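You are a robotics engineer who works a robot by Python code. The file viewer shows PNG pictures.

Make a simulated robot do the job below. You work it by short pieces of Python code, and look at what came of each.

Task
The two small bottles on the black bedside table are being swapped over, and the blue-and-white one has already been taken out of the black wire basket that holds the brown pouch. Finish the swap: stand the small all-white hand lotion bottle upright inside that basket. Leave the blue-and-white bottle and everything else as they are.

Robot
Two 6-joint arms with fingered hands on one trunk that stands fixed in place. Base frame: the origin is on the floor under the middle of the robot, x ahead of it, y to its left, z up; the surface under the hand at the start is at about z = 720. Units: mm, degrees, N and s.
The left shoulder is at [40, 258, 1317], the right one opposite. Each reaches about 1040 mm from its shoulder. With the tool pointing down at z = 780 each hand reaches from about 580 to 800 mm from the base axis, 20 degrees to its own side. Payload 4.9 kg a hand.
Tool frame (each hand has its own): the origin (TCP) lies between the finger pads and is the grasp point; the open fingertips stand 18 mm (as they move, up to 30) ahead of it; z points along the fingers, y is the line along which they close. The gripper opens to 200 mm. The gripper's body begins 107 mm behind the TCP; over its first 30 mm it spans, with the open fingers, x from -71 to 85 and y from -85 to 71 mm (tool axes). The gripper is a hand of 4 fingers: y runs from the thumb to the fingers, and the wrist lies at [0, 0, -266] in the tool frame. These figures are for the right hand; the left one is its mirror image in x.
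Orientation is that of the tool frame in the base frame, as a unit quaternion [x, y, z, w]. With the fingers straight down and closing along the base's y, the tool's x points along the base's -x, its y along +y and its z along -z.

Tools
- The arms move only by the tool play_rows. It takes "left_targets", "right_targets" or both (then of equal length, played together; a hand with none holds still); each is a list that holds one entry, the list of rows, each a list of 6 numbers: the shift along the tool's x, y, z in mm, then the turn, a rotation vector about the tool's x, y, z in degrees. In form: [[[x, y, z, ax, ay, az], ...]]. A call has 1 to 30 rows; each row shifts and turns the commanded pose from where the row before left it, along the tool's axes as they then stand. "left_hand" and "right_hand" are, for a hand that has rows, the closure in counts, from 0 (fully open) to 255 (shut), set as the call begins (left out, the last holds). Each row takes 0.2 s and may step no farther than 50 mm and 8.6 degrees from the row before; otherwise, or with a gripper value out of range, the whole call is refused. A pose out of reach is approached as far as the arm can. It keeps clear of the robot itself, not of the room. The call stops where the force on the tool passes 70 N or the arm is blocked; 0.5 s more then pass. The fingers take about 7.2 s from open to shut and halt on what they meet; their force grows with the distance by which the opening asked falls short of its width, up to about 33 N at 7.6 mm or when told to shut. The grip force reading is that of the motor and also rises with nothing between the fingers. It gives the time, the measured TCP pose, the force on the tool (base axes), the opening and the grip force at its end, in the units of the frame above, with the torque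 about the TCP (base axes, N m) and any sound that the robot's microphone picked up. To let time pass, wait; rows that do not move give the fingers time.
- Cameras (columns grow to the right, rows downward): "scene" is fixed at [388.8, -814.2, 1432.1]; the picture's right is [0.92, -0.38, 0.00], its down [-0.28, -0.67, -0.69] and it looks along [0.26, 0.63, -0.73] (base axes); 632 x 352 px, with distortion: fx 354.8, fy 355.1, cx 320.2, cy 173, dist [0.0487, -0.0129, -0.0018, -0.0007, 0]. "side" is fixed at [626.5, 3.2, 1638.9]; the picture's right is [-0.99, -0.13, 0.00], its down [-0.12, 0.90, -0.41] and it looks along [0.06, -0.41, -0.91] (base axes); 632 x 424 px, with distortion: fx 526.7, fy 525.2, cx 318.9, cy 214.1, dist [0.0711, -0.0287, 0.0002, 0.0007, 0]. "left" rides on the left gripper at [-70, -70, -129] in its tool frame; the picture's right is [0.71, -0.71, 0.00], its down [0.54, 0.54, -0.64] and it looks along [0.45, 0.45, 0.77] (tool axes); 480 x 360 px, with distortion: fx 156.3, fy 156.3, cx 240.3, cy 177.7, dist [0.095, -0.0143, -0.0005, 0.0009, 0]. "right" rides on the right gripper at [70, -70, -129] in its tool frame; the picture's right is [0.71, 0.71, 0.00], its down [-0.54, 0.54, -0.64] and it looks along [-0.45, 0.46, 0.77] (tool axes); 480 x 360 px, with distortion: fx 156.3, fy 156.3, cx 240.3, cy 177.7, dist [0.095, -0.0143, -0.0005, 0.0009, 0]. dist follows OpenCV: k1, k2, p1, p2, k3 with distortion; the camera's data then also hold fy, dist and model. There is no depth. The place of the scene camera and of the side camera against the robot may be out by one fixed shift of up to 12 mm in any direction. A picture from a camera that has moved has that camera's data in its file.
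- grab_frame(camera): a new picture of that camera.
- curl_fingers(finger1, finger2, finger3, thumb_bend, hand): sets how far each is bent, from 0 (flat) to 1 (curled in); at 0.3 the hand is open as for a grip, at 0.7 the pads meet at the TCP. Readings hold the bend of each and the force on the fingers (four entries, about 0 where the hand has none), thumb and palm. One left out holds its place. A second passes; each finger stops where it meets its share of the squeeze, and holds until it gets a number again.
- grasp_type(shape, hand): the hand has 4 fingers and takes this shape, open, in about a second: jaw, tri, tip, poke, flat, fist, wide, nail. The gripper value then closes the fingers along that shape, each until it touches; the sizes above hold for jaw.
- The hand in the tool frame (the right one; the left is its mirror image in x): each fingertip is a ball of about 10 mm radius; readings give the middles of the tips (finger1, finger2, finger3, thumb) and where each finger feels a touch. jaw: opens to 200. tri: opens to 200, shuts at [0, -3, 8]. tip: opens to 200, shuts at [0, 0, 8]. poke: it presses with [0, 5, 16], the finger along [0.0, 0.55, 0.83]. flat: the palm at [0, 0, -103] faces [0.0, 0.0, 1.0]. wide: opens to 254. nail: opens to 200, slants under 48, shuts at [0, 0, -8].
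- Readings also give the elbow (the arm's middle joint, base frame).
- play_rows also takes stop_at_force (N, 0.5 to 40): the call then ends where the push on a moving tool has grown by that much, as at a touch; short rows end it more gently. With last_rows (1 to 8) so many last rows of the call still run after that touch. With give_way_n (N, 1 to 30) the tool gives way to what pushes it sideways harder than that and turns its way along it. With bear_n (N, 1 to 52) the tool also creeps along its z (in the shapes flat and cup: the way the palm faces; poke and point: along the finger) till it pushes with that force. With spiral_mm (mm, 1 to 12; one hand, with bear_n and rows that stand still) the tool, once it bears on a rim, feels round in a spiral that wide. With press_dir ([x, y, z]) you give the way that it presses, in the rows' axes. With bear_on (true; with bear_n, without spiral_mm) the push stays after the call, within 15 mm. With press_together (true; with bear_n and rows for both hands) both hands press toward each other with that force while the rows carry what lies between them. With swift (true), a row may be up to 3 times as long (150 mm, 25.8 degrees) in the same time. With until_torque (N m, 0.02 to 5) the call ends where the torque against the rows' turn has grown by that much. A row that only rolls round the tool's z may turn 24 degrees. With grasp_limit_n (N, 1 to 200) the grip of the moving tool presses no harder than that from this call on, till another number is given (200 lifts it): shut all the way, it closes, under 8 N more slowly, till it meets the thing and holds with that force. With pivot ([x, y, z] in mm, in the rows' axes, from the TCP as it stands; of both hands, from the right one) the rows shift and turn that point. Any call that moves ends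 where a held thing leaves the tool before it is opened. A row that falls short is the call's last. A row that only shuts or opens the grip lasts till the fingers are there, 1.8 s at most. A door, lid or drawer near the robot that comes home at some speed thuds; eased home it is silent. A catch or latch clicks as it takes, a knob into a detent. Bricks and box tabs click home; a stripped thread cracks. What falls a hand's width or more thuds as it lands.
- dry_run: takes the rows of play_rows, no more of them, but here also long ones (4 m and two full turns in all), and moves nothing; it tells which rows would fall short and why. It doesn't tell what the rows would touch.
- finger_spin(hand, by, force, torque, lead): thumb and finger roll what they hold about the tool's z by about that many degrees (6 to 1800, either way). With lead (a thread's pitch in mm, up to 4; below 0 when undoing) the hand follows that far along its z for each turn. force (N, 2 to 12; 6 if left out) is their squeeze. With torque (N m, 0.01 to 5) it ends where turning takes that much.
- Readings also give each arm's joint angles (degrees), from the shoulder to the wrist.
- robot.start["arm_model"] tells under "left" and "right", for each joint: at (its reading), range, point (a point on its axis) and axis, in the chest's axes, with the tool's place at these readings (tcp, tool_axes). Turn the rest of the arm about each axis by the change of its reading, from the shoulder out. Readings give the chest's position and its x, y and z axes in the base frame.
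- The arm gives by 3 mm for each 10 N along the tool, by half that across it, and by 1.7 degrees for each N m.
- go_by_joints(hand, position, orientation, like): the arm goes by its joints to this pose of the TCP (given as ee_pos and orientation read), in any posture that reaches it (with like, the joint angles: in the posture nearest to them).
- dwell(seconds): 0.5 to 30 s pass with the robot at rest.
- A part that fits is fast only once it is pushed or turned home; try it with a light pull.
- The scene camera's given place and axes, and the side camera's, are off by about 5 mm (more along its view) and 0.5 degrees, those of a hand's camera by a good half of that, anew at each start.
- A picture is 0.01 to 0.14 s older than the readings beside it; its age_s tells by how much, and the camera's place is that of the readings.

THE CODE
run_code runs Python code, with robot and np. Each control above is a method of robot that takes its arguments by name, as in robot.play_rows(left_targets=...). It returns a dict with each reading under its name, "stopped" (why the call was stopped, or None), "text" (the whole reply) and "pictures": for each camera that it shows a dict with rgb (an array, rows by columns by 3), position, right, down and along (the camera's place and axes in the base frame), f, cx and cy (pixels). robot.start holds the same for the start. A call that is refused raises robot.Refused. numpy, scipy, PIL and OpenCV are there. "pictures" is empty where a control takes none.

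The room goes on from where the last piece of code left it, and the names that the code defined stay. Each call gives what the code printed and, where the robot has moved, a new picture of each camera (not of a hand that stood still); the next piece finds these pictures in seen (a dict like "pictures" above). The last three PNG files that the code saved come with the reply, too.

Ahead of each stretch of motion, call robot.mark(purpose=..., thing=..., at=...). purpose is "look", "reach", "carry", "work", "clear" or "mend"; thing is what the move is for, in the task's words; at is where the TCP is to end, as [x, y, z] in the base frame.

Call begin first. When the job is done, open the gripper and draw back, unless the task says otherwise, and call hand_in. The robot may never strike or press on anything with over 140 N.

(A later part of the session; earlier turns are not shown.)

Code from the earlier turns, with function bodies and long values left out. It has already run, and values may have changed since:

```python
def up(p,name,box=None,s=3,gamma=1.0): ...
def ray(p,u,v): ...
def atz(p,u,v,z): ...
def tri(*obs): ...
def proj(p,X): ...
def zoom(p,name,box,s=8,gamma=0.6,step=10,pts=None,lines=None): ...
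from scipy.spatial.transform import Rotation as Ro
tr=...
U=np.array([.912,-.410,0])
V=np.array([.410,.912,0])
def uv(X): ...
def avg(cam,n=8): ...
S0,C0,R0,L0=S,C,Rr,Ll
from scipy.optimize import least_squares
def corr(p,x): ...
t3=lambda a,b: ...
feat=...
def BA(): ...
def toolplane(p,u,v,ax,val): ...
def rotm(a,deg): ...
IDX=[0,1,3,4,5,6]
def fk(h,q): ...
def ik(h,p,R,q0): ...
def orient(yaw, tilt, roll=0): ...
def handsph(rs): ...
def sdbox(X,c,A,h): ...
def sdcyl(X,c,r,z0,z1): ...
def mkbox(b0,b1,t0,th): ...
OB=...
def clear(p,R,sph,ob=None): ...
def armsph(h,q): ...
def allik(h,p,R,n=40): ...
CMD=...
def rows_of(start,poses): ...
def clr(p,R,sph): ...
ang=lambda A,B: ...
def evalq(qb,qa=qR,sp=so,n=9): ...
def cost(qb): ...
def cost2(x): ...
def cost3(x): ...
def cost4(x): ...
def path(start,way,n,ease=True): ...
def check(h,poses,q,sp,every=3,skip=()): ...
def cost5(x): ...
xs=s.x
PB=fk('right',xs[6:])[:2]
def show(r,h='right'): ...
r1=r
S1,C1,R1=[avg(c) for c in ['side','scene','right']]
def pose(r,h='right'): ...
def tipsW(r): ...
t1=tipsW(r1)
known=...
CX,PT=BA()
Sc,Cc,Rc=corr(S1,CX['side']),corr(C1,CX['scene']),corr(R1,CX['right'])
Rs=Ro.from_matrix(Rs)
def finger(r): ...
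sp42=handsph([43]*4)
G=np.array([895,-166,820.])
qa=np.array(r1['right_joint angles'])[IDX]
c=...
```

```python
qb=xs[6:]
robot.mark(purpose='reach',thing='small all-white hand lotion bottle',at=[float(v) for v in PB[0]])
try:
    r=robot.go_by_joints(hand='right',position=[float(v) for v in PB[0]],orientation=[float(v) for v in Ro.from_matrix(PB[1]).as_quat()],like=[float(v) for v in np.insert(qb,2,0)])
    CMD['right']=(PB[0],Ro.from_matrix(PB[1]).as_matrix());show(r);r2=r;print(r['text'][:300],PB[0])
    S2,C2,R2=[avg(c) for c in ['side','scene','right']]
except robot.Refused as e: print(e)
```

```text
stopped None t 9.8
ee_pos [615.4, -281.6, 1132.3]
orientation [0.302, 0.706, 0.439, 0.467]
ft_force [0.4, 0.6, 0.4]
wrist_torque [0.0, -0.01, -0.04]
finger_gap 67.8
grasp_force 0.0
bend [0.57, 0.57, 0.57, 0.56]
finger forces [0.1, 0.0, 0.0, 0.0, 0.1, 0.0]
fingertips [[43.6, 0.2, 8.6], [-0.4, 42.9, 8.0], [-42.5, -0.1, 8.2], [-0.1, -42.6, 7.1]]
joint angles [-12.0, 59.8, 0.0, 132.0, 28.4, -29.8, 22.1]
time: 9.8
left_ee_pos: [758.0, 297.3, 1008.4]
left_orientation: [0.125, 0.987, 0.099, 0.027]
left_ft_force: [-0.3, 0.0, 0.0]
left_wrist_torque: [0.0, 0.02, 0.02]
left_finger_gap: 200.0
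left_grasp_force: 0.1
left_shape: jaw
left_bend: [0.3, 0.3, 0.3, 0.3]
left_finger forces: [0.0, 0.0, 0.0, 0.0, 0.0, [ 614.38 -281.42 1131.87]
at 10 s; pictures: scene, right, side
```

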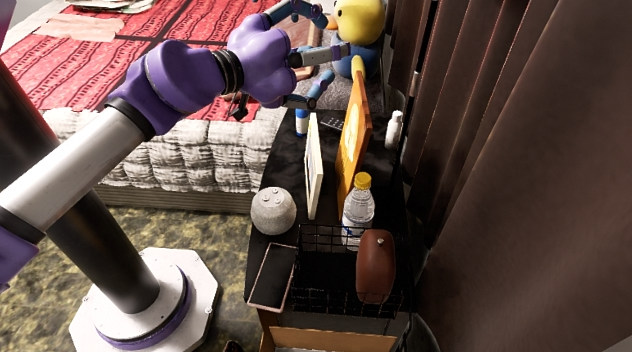

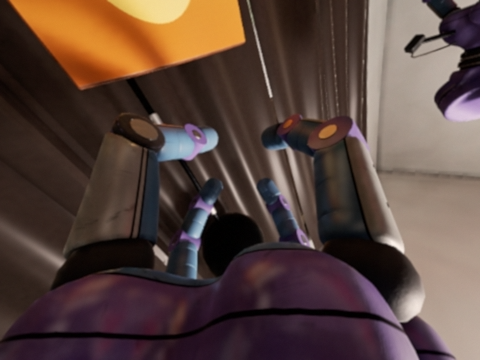

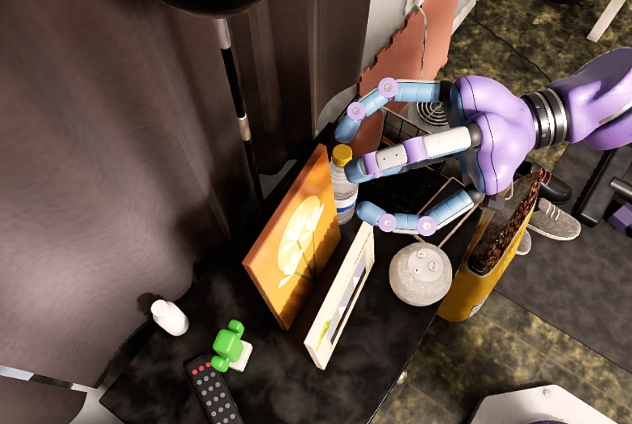

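```python
del OB['table']
OB['blue']=lambda X:sdcyl(X,np.array([664,-15]),23,720,845)
RG=orient(-22,38,42);PG=G-8*RG[:,2]
q2=np.array(r2['right_joint angles'])[IDX]
way=[([705,-205,1122],orient(5,58,45)),([800,-140,1060],orient(-14,42,43)),([843,-142,945],RG)]
pr=path(CMD['right'],way,22);qe=check('right',pr,q2,sp42,1)
check('right',path(pr[-1],[(PG-45*RG[:,2]+[0,0,5],RG),(PG,RG)],10),qe,sp42,1)
rw=np.array(rows_of(CMD['right'],pr));print(np.linalg.norm(rw[:,:3],axis=1).max(),np.linalg.norm(rw[:,3:],axis=1).max())
print(robot.dry_run(right_targets=[rows_of(CMD['right'],pr+[(PG,RG)])])['text'])
```

```text
0 [ 620. -277. 1132.] [ -9.  54. 132.  37. -36.  12.] e 0.0 dq 10 [('canvas', 87.0), ('pole', 114.0), ('shade', 116.0)]
1 [ 627. -270. 1132.] [ -5.  46. 132.  44. -46.   4.] e 0.0 dq 9 [('canvas', 85.0), ('pole', 110.0), ('shade', 110.0)]
2 [ 636. -262. 1131.] [ -0.  36. 131.  47. -57.  -2.] e 0.0 dq 11 [('canvas', 82.0), ('shade', 102.0), ('pole', 105.0)]
3 [ 648. -252. 1130.] [  4.  26. 130.  47. -68.  -6.] e 0.0 dq 12 [('canvas', 79.0), ('shade', 94.0), ('pole', 99.0)]
4 [ 660. -241. 1129.] [  9.  16. 129.  45. -79. -10.] e 0.0 dq 11 [('canvas', 75.0), ('shade', 86.0), ('pole', 94.0)]
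5 [ 674. -229. 1127.] [ 13.   7. 126.  41. -88. -14.] e 0.0 dq 10 [('canvas', 72.0), ('shade', 80.0), ('pole', 91.0)]
6 [ 689. -217. 1125.] [ 17.  -2. 123.  35. -95. -19.] e 0.0 dq 9 [('canvas', 68.0), ('shade', 76.0), ('pole', 92.0)]
7 [ 705. -205. 1122.] [ 20.  -9. 120.  27. -98. -23.] e 0.0 dq 8 [('canvas', 65.0), ('shade', 72.0), ('pole', 96.0)]
8 [ 722. -192. 1117.] [ 23. -14. 115.  20. -99. -22.] e 0.0 dq 7 [('canvas', 59.0), ('shade', 74.0), ('pole', 100.0)]
9 [ 740. -177. 1109.] [ 26. -18. 110.  13. -99. -20.] e 0.0 dq 7 [('canvas', 50.0), ('shade', 80.0), ('pole', 108.0)]
10 [ 758. -162. 1098.] [ 29. -21. 103.   7. -98. -17.] e 0.0 dq 6 [('canvas', 40.0), ('shade', 88.0), ('curtain', 116.0)]
11 [ 776. -150. 1085.] [ 32. -22.  97.   3. -98. -12.] e 0.0 dq 7 [('canvas', 30.0), ('shade', 98.0), ('curtain', 108.0)]
12 [ 790. -142. 1071.] [ 36. -22.  90.   1. -99.  -7.] e 0.0 dq 7 [('canvas', 22.0), ('curtain', 100.0), ('shade', 110.0)]
13 [ 802. -140. 1058.] [ 38. -21.  85.  -1. -99.  -3.] e 0.0 dq 6 [('canvas', 17.0), ('curtain', 91.0), ('shade', 119.0)]
14 [ 811. -140. 1042.] [ 39. -21.  81.  -1. -97.  -1.] e 0.0 dq 4 [('canvas', 12.0), ('curtain', 83.0), ('shade', 125.0)]
15 [ 820. -140. 1026.] [ 40. -20.  77.  -2. -96.   1.] e 0.0 dq 4 [('canvas', 7.0), ('curtain', 76.0), ('shade', 126.0)]
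16 [ 827. -140. 1009.] [ 41. -19.  74.  -3. -94.   3.] e 0.0 dq 3 [('canvas', 7.0), ('curtain', 71.0), ('trunk', 123.0)]
17 [ 832. -141.  992.] [ 41. -19.  71.  -4. -92.   4.] e 0.0 dq 3 [('canvas', 10.0), ('curtain', 66.0), ('trunk', 108.0)]
18 [ 837. -141.  977.] [ 42. -18.  68.  -5. -90.   5.] e 0.0 dq 3 [('canvas', 12.0), ('curtain', 62.0), ('trunk', 94.0)]
19 [ 840. -141.  964.] [ 42. -18.  65.  -6. -88.   6.] e 0.0 dq 2 [('canvas', 14.0), ('curtain', 60.0), ('trunk', 82.0)]
20 [ 842. -142.  953.] [ 42. -18.  63.  -7. -87.   7.] e 0.0 dq 2 [('canvas', 15.0), ('curtain', 58.0), ('trunk', 71.0)]
21 [ 843. -142.  945.] [ 43. -18.  62.  -7. -86.   8.] e 0.0 dq 1 [('canvas', 16.0), ('curtain', 57.0), ('trunk', 64.0)]
0 [ 844. -143.  938.] [ 42. -17.  61.  -8. -85.   8.] e 0.0 dq 1 [('canvas', 16.0), ('curtain', 56.0), ('trunk', 58.0)]
1 [ 846. -144.  927.] [ 42. -17.  60.  -8. -84.   8.] e 0.0 dq 2 [('canvas', 14.0), ('trunk', 49.0), ('curtain', 54.0)]
2 [ 849. -146.  913.] [ 43. -16.  58.  -9. -81.   8.] e 0.0 dq 2 [('canvas', 14.0), ('trunk', 38.0), ('curtain', 50.0)]
3 [ 853. -148.  898.] [ 43. -16.  55. -10. -79.   8.] e 0.0 dq 3 [('canvas', 13.0), ('trunk', 27.0), ('arms', 41.0)]
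4 [ 859. -151.  882.] [ 44. -15.  51. -11. -75.   8.] e 0.0 dq 4 [('canvas', 14.0), ('trunk', 21.0), ('arms', 29.0)]
5 [ 865. -154.  866.] [ 46. -14.  46. -12. -72.   9.] e 0.0 dq 4 [('canvas', 16.0), ('trunk', 19.0), ('arms', 20.0)]
6 [ 872. -157.  852.] [ 48. -14.  41. -13. -68.   9.] e 0.0 dq 5 [('arms', 13.0), ('trunk', 20.0), ('canvas', 21.0)]
7 [ 880. -160.  840.] [ 50. -13.  35. -14. -64.  10.] e 0.0 dq 6 [('arms', 9.0), ('curtain', 15.0), ('trunk', 19.0)]
8 [ 886. -163.  831.] [ 54. -12.  28. -16. -61.  11.] e 0.0 dq 7 [('arms', 8.0), ('curtain', 9.0), ('trunk', 17.0)]
9 [ 890. -164.  826.] [ 56. -12.  22. -18. -58.  13.] e 0.0 dq 6 [('curtain', 4.0), ('arms', 10.0), ('trunk', 16.0)]
25.745598183883104 5.298427978614575
right hand would fall short: row 9, 10, 11, 12, 13, 14, 15, 16, 17, 18, 19, 20, 21, 22, 23 (row 9: the arm would meet the robot's body; short by 21.0 mm and 4.0 degrees; another posture of the arm reaches the last pose)
right fingertips at the last pose, as now bent (base frame): [[882.0, -130.0, 800.0], [928.0, -145.0, 838.0], [907.0, -202.0, 840.0], [862.0, -187.0, 802.0]]
at 10 s; pictures: scene, side
```

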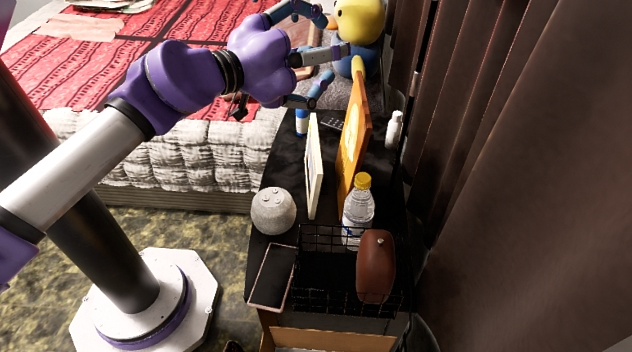

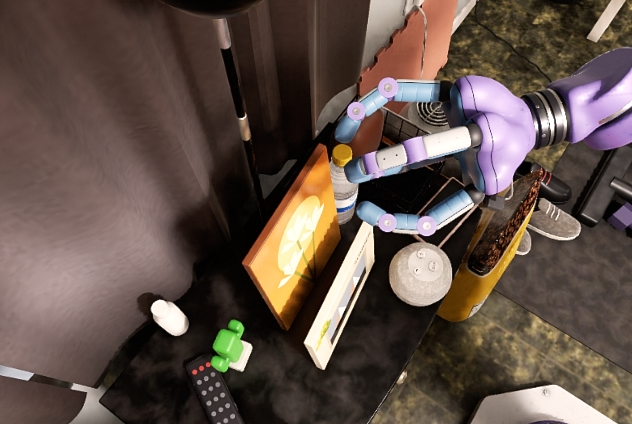

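```python
import re
def firstfail(poses,start=None):
    t=robot.dry_run(right_targets=[rows_of(start or CMD['right'],poses)])['text']
    m=re.search(r'\(row (\d+): ([^;]*);',t)
    return (int(m.group(1))-1,m.group(2)) if m else (None,'ok')
for j1,el in [(23,110),(32,100),(40,90),(40,65),(45,80),(45,50),(50,70),(55,60),(60,60)]:
    qm=np.array([j1,0,el,10,-90,0.]);qs=[q2+(qm-q2)*s for s in np.linspace(0,1,9)[1:]]
    for j2 in np.arange(-6,-23,-1): qs.append(np.array([j1,j2,el,10,-90,0.]))
    i,w=firstfail([fk('right',q)[:2] for q in qs]);print(j1,el,None if i is None else (qs[i],fk('right',qs[i])[2][2]),w)
```

```text
23 110 (array([ 23., -12., 110.,  10., -90.,   0.]), array([ 212.82, -180.49,  993.83])) the arm would meet the robot's body
32 100 (array([ 32., -14., 100.,  10., -90.,   0.]), array([ 259.69, -167.8 , 1027.33])) the arm would meet the robot's body
40 90 (array([ 40., -17.,  90.,  10., -90.,   0.]), array([ 294.51, -148.98, 1064.73])) the arm would meet the robot's body
40 65 (array([ 40., -17.,  65.,  10., -90.,   0.]), array([ 294.51, -148.98, 1064.73])) the arm would meet the robot's body
45 80 (array([ 45., -18.,  80.,  10., -90.,   0.]), array([ 314.15, -142.76, 1089.25])) the arm would meet the robot's body
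45 50 (array([ 45., -18.,  50.,  10., -90.,   0.]), array([ 314.15, -142.76, 1089.25])) the arm would meet the robot's body
50 70 (array([ 50., -19.,  70.,  10., -90.,   0.]), array([ 331.37, -136.59, 1115.34])) the arm would meet the robot's body
55 60 (array([ 55., -20.,  60.,  10., -90.,   0.]), array([ 346.05, -130.45, 1142.75])) the arm would meet the robot's body
60 60 (array([ 60., -21.,  60.,  10., -90.,   0.]), array([ 358.1 , -124.35, 1171.23])) the arm would meet the robot's body
at 10 s; pictures: scene, side
```

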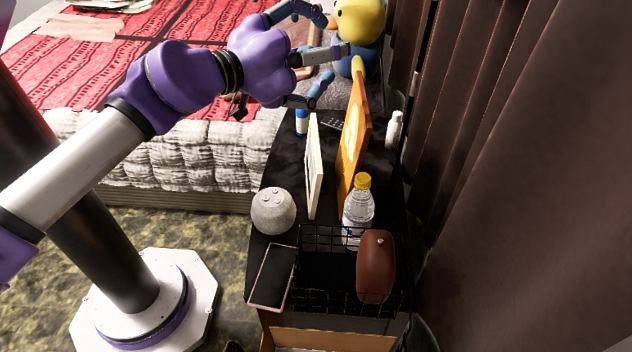

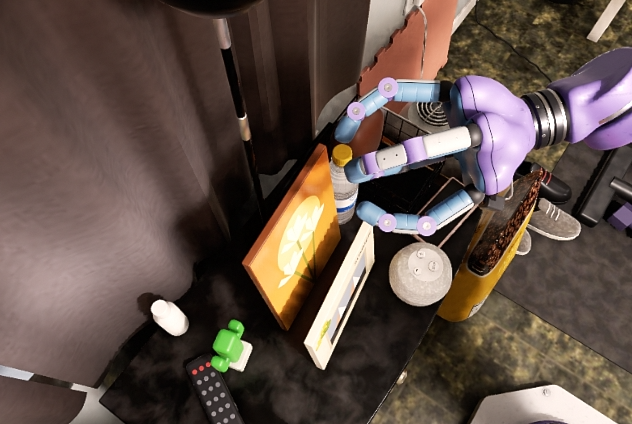

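```python
def j2min(j1): return np.interp(j1,[0,23,32,40,45,50,60],[-7,-11,-13.3,-16,-17,-18,-20])
WANT={'canvas':40,'frame':40,'trunk':28,'arms':24,'curtain':20,'pole':60,'shade':40,'water':40,'blue':40,'pouch':20}
def topt(Q0,sp,N=None,upv=None,wup=1.0):
    qa,qb=Q0[0],Q0[-1];cache={}
    def node(q):
        k=q.tobytes()
        if k not in cache:
            p,R,pts=fk('right',q);X=np.vstack([sp[:,:3]@R.T+p,pts[4]*.8+pts[3]*.2,pts[4]*.6+pts[3]*.4]);rad=np.r_[sp[:,3],55,55]
            c=[4*max(0,WANT[n]-(f(X)-rad).min()) for n,f in OB.items()]
            c+=[60*max(0,j2min(q[0])+1.2-q[1]),10*max(0,q[2]-134),10*max(0,-q[4]-150)]
            if upv is not None: c+=list(wup*300*(R@upv)[:2])
            cache[k]=(np.r_[p,120*R.ravel(),q*.7],np.array(c))
        return cache[k]
    def res(x):
        Q=np.vstack([qa,x.reshape(-1,6),qb]);n=[node(np.ascontiguousarray(q)) for q in Q];T=np.array([a[0] for a in n])
        return np.r_[np.diff(T,axis=0).ravel(),2*np.diff(T,2,axis=0).ravel(),np.concatenate([a[1] for a in n[1:-1]])]
    s=least_squares(res,Q0[1:-1].ravel(),max_nfev=60)
    return np.vstack([qa,s.x.reshape(-1,6),qb])
def toQ(poses,q):
    o=[q]
    for p,R in poses: o.append(ik('right',p,R,o[-1])[0])
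    return np.array(o)
way=[([705,-215,1122],orient(10,58,45)),([810,-140,1060],orient(-5,42,43)),([853,-142,945],RG),(PG,RG)]
Q=topt(toQ(path(CMD['right'],way,16,False),q2),sp42)
ps=[fk('right',q)[:2] for q in Q[1:]]
check('right',ps,q2,sp42,1)
def ytr(R):
    z=R[:,2];yaw=np.degrees(np.arctan2(z[1],z[0]));t=np.degrees(np.arccos(-z[2]));M=orient(yaw,t).T@R
    return np.array([yaw,t,np.degrees(np.arctan2(M[1,0],M[0,0]))]).round(1)
print([ytr(R) for p,R in ps]);print(firstfail(ps))
```

```text
0 [ 636. -273. 1129.] [ -4.  41. 130.  42. -46.   2.] e 0.0 dq 20 [('canvas', 76.0), ('pole', 101.0), ('shade', 110.0)]
1 [ 662. -261. 1126.] [  3.  27. 127.  45. -60.  -7.] e 0.0 dq 14 [('canvas', 62.0), ('pole', 83.0), ('shade', 98.0)]
2 [ 690. -247. 1121.] [  9.  15. 124.  43. -71. -13.] e 0.0 dq 12 [('canvas', 50.0), ('pole', 67.0), ('shade', 92.0)]
3 [ 719. -232. 1116.] [ 15.   6. 119.  38. -80. -17.] e 0.0 dq 9 [('canvas', 42.0), ('pole', 61.0), ('shade', 76.0)]
4 [ 748. -217. 1110.] [ 21.  -1. 113.  32. -85. -19.] e 0.0 dq 7 [('canvas', 40.0), ('pole', 60.0), ('shade', 65.0)]
5 [ 778. -203. 1102.] [ 27.  -6. 105.  26. -88. -20.] e 0.0 dq 7 [('canvas', 40.0), ('shade', 63.0), ('pole', 70.0)]
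6 [ 806. -189. 1091.] [ 32.  -9.  97.  20. -89. -20.] e 0.0 dq 8 [('canvas', 40.0), ('curtain', 60.0), ('shade', 70.0)]
7 [ 832. -176. 1077.] [ 37. -12.  89.  14. -89. -19.] e 0.0 dq 9 [('canvas', 41.0), ('curtain', 44.0), ('shade', 67.0)]
8 [ 855. -163. 1060.] [ 41. -13.  79.   8. -88. -17.] e 0.0 dq 9 [('curtain', 31.0), ('canvas', 39.0), ('shade', 71.0)]
9 [ 873. -152. 1038.] [ 45. -15.  70.   3. -86. -14.] e 0.0 dq 9 [('curtain', 23.0), ('canvas', 38.0), ('shade', 86.0)]
10 [ 883. -142. 1012.] [ 48. -16.  62.  -3. -83.  -9.] e 0.0 dq 8 [('curtain', 19.0), ('canvas', 38.0), ('shade', 109.0)]
11 [ 886. -137.  980.] [ 49. -16.  55.  -7. -81.  -4.] e 0.0 dq 7 [('curtain', 19.0), ('canvas', 40.0), ('trunk', 106.0)]
12 [ 887. -137.  946.] [ 50. -16.  48. -11. -77.   1.] e 0.0 dq 6 [('curtain', 20.0), ('canvas', 42.0), ('trunk', 80.0)]
13 [ 886. -141.  909.] [ 51. -16.  42. -14. -73.   5.] e 0.0 dq 7 [('curtain', 20.0), ('canvas', 40.0), ('trunk', 51.0)]
14 [ 887. -150.  869.] [ 53. -14.  34. -16. -67.   9.] e 0.0 dq 8 [('curtain', 15.0), ('trunk', 25.0), ('arms', 37.0)]
15 [ 890. -164.  826.] [ 56. -12.  22. -18. -58.  13.] e 0.0 dq 11 [('curtain', 4.0), ('arms', 10.0), ('trunk', 16.0)]
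[array([17.6, 77.5, 64.3]), array([15.6, 74.5, 62. ]), array([13.7, 70.9, 59.3]), array([11.5, 66.9, 56.5]), array([ 9. , 62.7, 53.4]), array([ 6.2, 58.4, 50.3]), array([ 3. , 54.3, 47.2]), array([-0.7, 50.5, 43.8]), array([-4.9, 47.2, 40.4]), array([-9.5, 44.6, 37.3]), array([-14.1,  42.7,  34.9]), array([-18.3,  41.5,  33.5]), array([-21.6,  40.5,  33.2]), array([-23.8,  39.6,  34. ]), array([-24.3,  38.8,  36.7]), array([-22.,  38.,  42.])]
(None, 'ok')
at 10 s; pictures: scene, side
```

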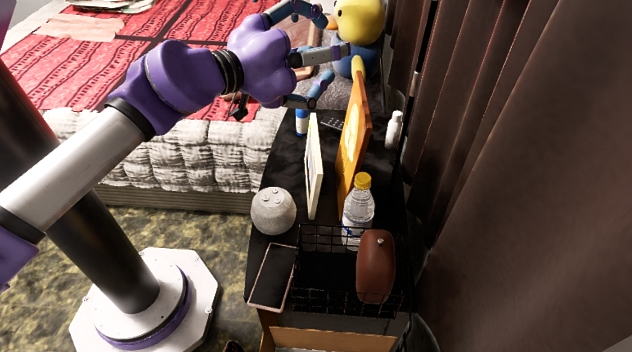

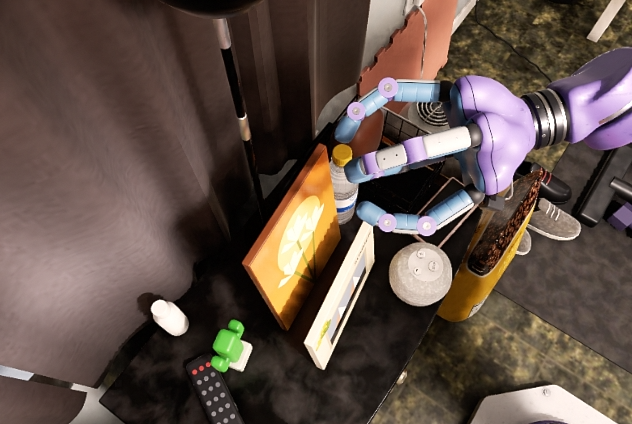

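```python
hem=[(193,262),(192,280),(188,290),(180,298),(152,320),(140,329),(128,340),(115,360),(98,388),(229,242)]
for z in [700,660,620,580]:
    H=np.array([atz(Sc,*a,z) for a in hem]);print(z,[tuple(uv(h)[:2]) for h in H[[1,2,3,4,5,9]]]);print('   ',proj(Cc,H).round().tolist())
print([uv(atz(Cc,400,165,z)) for z in [700,660,620]],[uv(atz(Cc,438,0,z)) for z in [1180,1150,1120]])
R2c=corr(R2,CX['right'])
print('shade',tri((R2c,233,247),(Sc,207,-55)))
o,d=ray(R2c,233,247);t=((np.array([768,-355])-o[:2])@d[:2])/(d[:2]@d[:2]);print(o+t*d,t, t*np.linalg.norm(ray(R2c,203,247)[1]-d))
zoom(R2c,'a.png',(0,0,480,300),s=4,gamma=0.5,step=20,lines=[[[*(U*u_+V*v_)[:2],z] for z in range(700,1500,50)] for u_,v_ in [(920,150),(930,217),(915,31)]])
```

```text
700 [(np.float64(919.0), np.float64(136.0)), (np.float64(914.0), np.float64(155.0)), (np.float64(917.0), np.float64(175.0)), (np.float64(934.0), np.float64(232.0)), (np.float64(942.0), np.float64(255.0)), (np.float64(906.0), np.float64(40.0))]
    [[413.0, 176.0], [405.0, 168.0], [402.0, 164.0], [402.0, 159.0], [405.0, 146.0], [406.0, 141.0], [407.0, 136.0], [404.0, 128.0], [400.0, 118.0], [405.0, 194.0]]
660 [(np.float64(934.0), np.float64(131.0)), (np.float64(929.0), np.float64(151.0)), (np.float64(932.0), np.float64(171.0)), (np.float64(950.0), np.float64(231.0)), (np.float64(958.0), np.float64(255.0)), (np.float64(920.0), np.float64(30.0))]
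    [[416.0, 187.0], [408.0, 179.0], [405.0, 174.0], [405.0, 170.0], [408.0, 156.0], [409.0, 151.0], [410.0, 145.0], [407.0, 137.0], [402.0, 127.0], [408.0, 206.0]]
620 [(np.float64(949.0), np.float64(126.0)), (np.float64(943.0), np.float64(146.0)), (np.float64(947.0), np.float64(168.0)), (np.float64(966.0), np.float64(230.0)), (np.float64(974.0), np.float64(255.0)), (np.float64(935.0), np.float64(21.0))]
    [[419.0, 198.0], [410.0, 190.0], [407.0, 184.0], [407.0, 179.0], [410.0, 165.0], [412.0, 160.0], [412.0, 154.0], [409.0, 146.0], [405.0, 135.0], [411.0, 218.0]]
580 [(np.float64(964.0), np.float64(121.0)), (np.float64(958.0), np.float64(142.0)), (np.float64(962.0), np.float64(164.0)), (np.float64(981.0), np.float64(229.0)), (np.float64(990.0), np.float64(255.0)), (np.float64(949.0), np.float64(12.0))]
    [[422.0, 208.0], [413.0, 199.0], [410.0, 194.0], [410.0, 189.0], [413.0, 174.0], [414.0, 168.0], [415.0, 162.0], [411.0, 154.0], [407.0, 143.0], [414.0, 229.0]]
[array([908., 150., 700.]), array([920., 190., 660.]), array([932., 230., 620.])] [array([ 882.,   85., 1180.]), array([ 905.,  164., 1150.]), array([ 929.,  243., 1120.])]
shade (array([ 747.8, -345.1, 1355.5]), [11.1, 11.1])
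[ 767.45 -357.64 1389.35] 442.8453885068806 74.79343639369287
at 10 s; pictures: a.png
```

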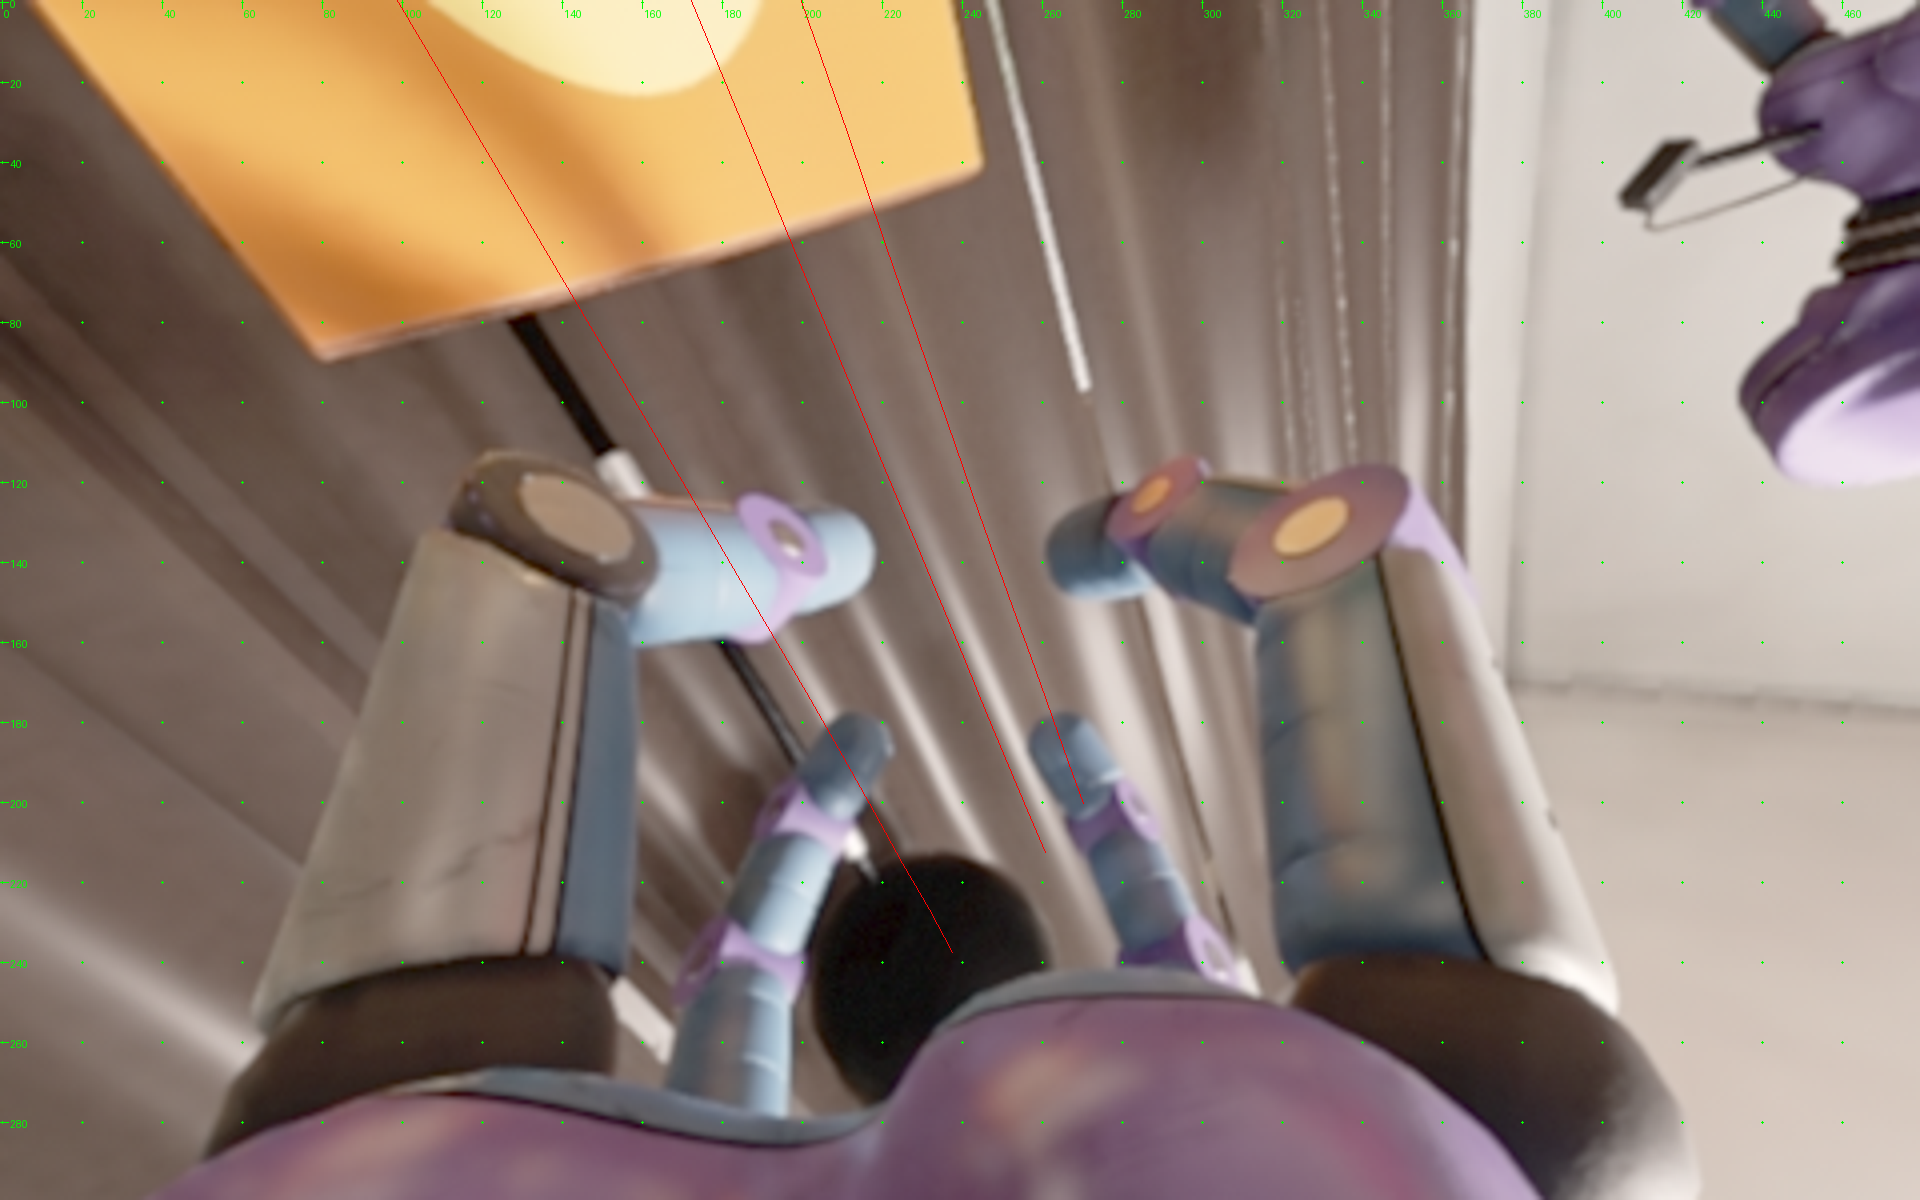

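```python
OB['curtain']=lambda X:np.interp(X@V,[-400,-250,-150,30,100,151,171,231,255],[820,880,890,912,922,920,922,940,948])-X@U
pr=path(CMD['right'],ps[:13],22);qe=check('right',pr,q2,sp42,2)
rw=np.array(rows_of(CMD['right'],pr));print(np.linalg.norm(rw[:,:3],axis=1).max(),np.linalg.norm(rw[:,3:],axis=1).max())
assert firstfail(pr)[0] is None and min(min(clear(*a,sp42).values()) for a in pr)>15
robot.mark(purpose='reach',thing='small all-white hand lotion bottle',at=[float(v) for v in pr[-1][0]])
r=robot.play_rows(right_targets=[rw.tolist()]);CMD['right']=pr[-1];show(r);r3=r
S3,C3,R3=[avg(c) for c in ['side','scene','right']]
zoom(corr(R3,CX['right']),'a.png',(120,0,360,200),s=7,gamma=.7,pts=[PT['cap'],[785,-130,850]])
```

```text
0 [ 621. -279. 1131.] [ -9.  53. 132.  36. -35.  12.] e 0.0 dq 10 [('canvas', 84.0), ('pole', 112.0), ('shade', 114.0)]
2 [ 643. -270. 1128.] [ -2.  37. 130.  44. -50.  -1.] e 0.0 dq 8 [('canvas', 72.0), ('pole', 96.0), ('shade', 106.0)]
4 [ 673. -255. 1124.] [  6.  22. 126.  44. -65. -10.] e 0.0 dq 8 [('canvas', 57.0), ('pole', 76.0), ('shade', 95.0)]
6 [ 710. -236. 1118.] [ 14.   9. 120.  40. -78. -16.] e 0.0 dq 6 [('canvas', 44.0), ('pole', 62.0), ('shade', 81.0)]
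8 [ 752. -215. 1109.] [ 22.  -2. 112.  32. -85. -19.] e 0.0 dq 5 [('canvas', 40.0), ('pole', 60.0), ('shade', 64.0)]
10 [ 795. -195. 1096.] [ 30.  -8. 101.  22. -89. -20.] e 0.0 dq 6 [('canvas', 40.0), ('shade', 66.0), ('curtain', 71.0)]
12 [ 835. -174. 1075.] [ 37. -12.  88.  13. -89. -19.] e 0.0 dq 7 [('canvas', 40.0), ('curtain', 40.0), ('shade', 67.0)]
14 [ 868. -156. 1047.] [ 44. -14.  73.   4. -87. -15.] e 0.0 dq 7 [('curtain', 24.0), ('canvas', 38.0), ('shade', 80.0)]
16 [ 883. -142. 1011.] [ 48. -16.  61.  -3. -83.  -9.] e 0.0 dq 5 [('curtain', 21.0), ('canvas', 38.0), ('shade', 110.0)]
18 [ 886. -137.  977.] [ 49. -16.  54.  -8. -80.  -4.] e 0.0 dq 3 [('curtain', 22.0), ('canvas', 40.0), ('trunk', 104.0)]
20 [ 887. -137.  953.] [ 50. -16.  50. -10. -78.  -1.] e 0.0 dq 2 [('curtain', 22.0), ('canvas', 42.0), ('trunk', 85.0)]
21 [ 887. -137.  946.] [ 50. -16.  48. -11. -77.   1.] e 0.0 dq 1 [('curtain', 23.0), ('canvas', 42.0), ('trunk', 80.0)]
24.959819745503637 3.830930404928577
stopped None t 14.6
ee_pos [887.2, -138.8, 945.5]
orientation [0.431, 0.833, 0.036, 0.345]
ft_force [-0.3, 0.0, 0.7]
wrist_torque [0.01, 0.02, -0.04]
finger_gap 67.7
grasp_force 0.0
bend [0.57, 0.57, 0.57, 0.56]
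finger forces [0.0, 0.0, 0.0, 0.0, 0.1, 0.0]
fingertips [[43.6, 0.2, 8.6], [-0.4, 42.9, 8.0], [-42.5, -0.1, 8.2], [-0.1, -42.6, 7.1]]
joint angles [50.3, -16.1, 0.0, 48.4, -11.0, -77.4, 0.4]
at 15 s; pictures: scene, right, side, a.png
```

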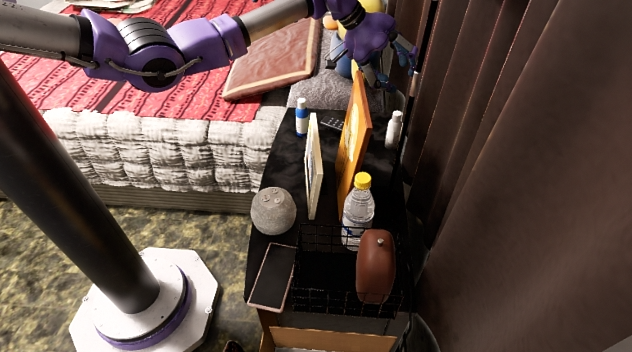

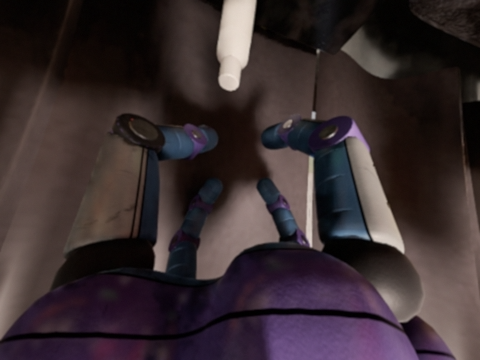

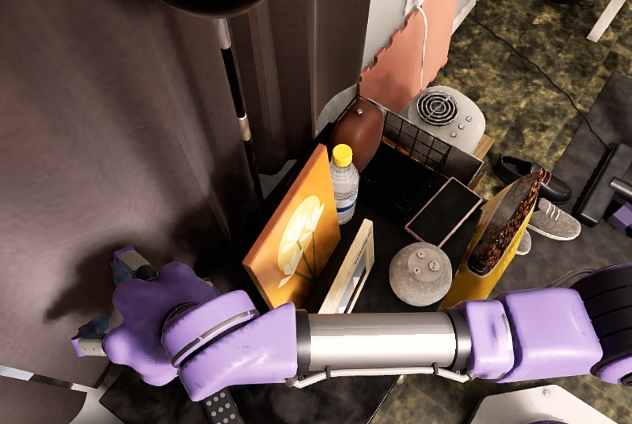

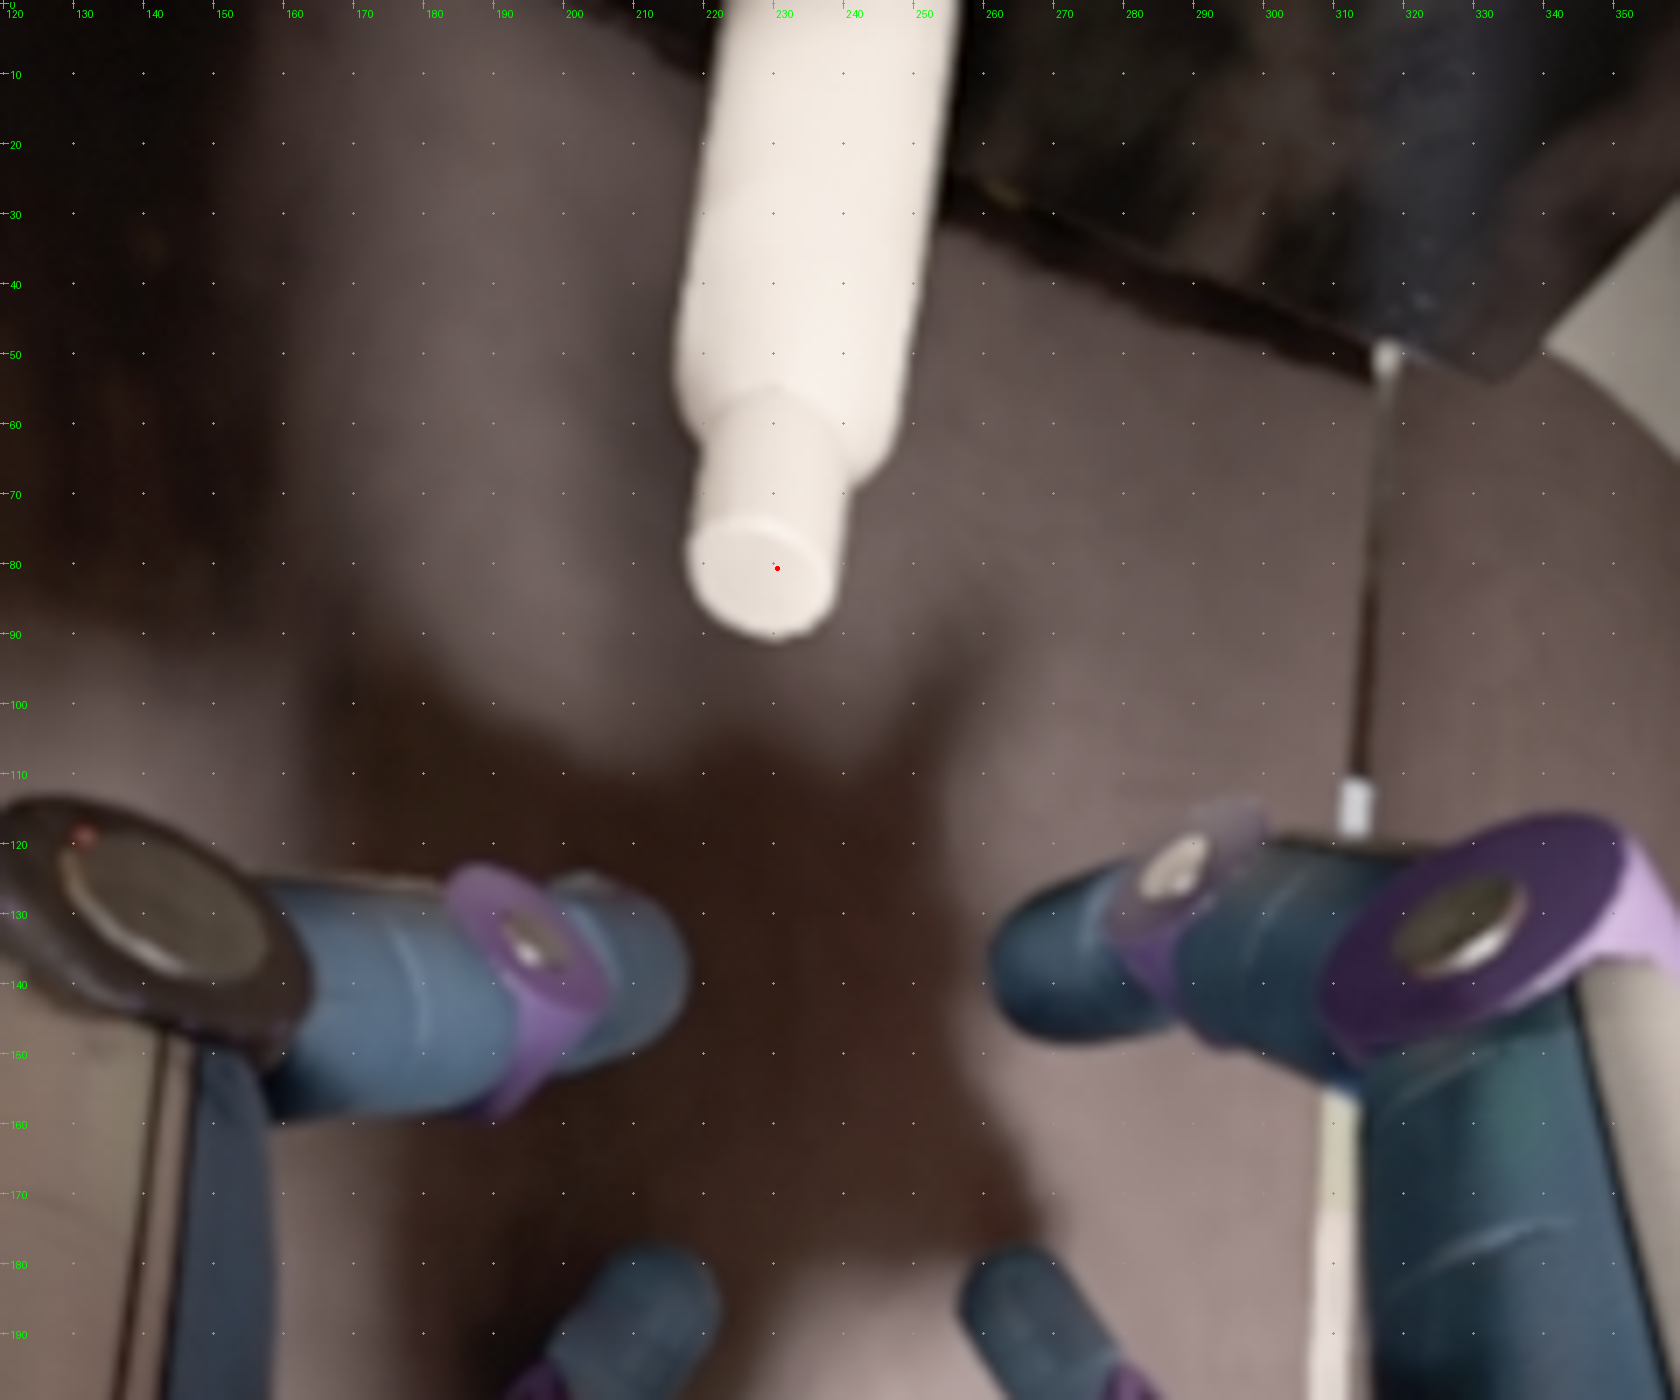

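```python
feat['cap'].append(('right',R3,(228.3,82.0)))
feat['tcorner']=[('side',S1,(98.7,400.5)),('right',R3,(333,54.7))]
feat['canvTR'].append(('right',R2,(80,87.5)));feat['canvTL'].append(('right',R2,(245,41)))
CX,PT=BA();print(CX);print(PT)
Sc,Cc,R3c=corr(S1,CX['side']),corr(C1,CX['scene']),corr(R3,CX['right'])
B=PT['cap'].copy()
print(proj(Sc,B),proj(Cc,B),proj(R3c,B))
def circ(c,r,z,n=40): a=np.linspace(0,2*np.pi,n);return np.c_[c[0]+r*np.cos(a),c[1]+r*np.sin(a),np.full(n,z)]
prof=[(13,0),(13,-21),(18.5,-27),(20.5,-36),(21,-55),(21,-116)]
Ls=[circ(B,a,B[2]+b) for a,b in prof]
zoom(R3c,'a.png',(195,0,275,100),s=12,gamma=1.8,lines=Ls)
zoom(Cc,'b.png',(378,104,412,154),s=24,gamma=1.0,step=5,lines=Ls)
zoom(R3c,'c.png',(195,0,275,100),s=12,gamma=5)
```

```text
cost 53.1 max 3.3
{'side': array([0.31, 5.16, 1.22, 0.44, 0.24, 0.24]), 'scene': array([-4.65, -2.11,  0.9 ,  0.04,  0.63,  0.01]), 'right': array([ 1.03,  1.24, -0.19, -0.03,  0.29, -0.05])}
{'cap': array([ 892.5, -167.7,  840.4]), 'knob': array([ 623.8, -532.8,  890.3]), 'ph1': array([ 430.5, -517.1,  730.7]), 'ph2': array([ 374.5, -476.6,  731.4]), 'ph4': array([ 514.9, -397.9,  730.4]), 'rimBR': array([ 632.5, -615.3,  828.3]), 'rimFR': array([ 454.9, -523.9,  827.9]), 'pole1': array([ 767.8, -355.1, 1046.3]), 'ycap': array([ 643.9, -420.5,  935.6]), 'canvTR': array([ 665.6, -376.3, 1020.8]), 'canvTL': array([ 736.6, -191.8, 1019.6]), 'canvTLb': array([ 747.1, -195.4, 1018.7]), 'canvBR': array([ 631.1, -362.8,  725.7]), 'pole2': array([ 767.1, -355.9, 1098.2]), 'tcorner': array([989.8, -33.2, 717.4])}
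[[159. 307.]] [[397.03 112.96]] [[228.66  82.15]]
at 15 s; pictures: a.png, b.png, c.png
```

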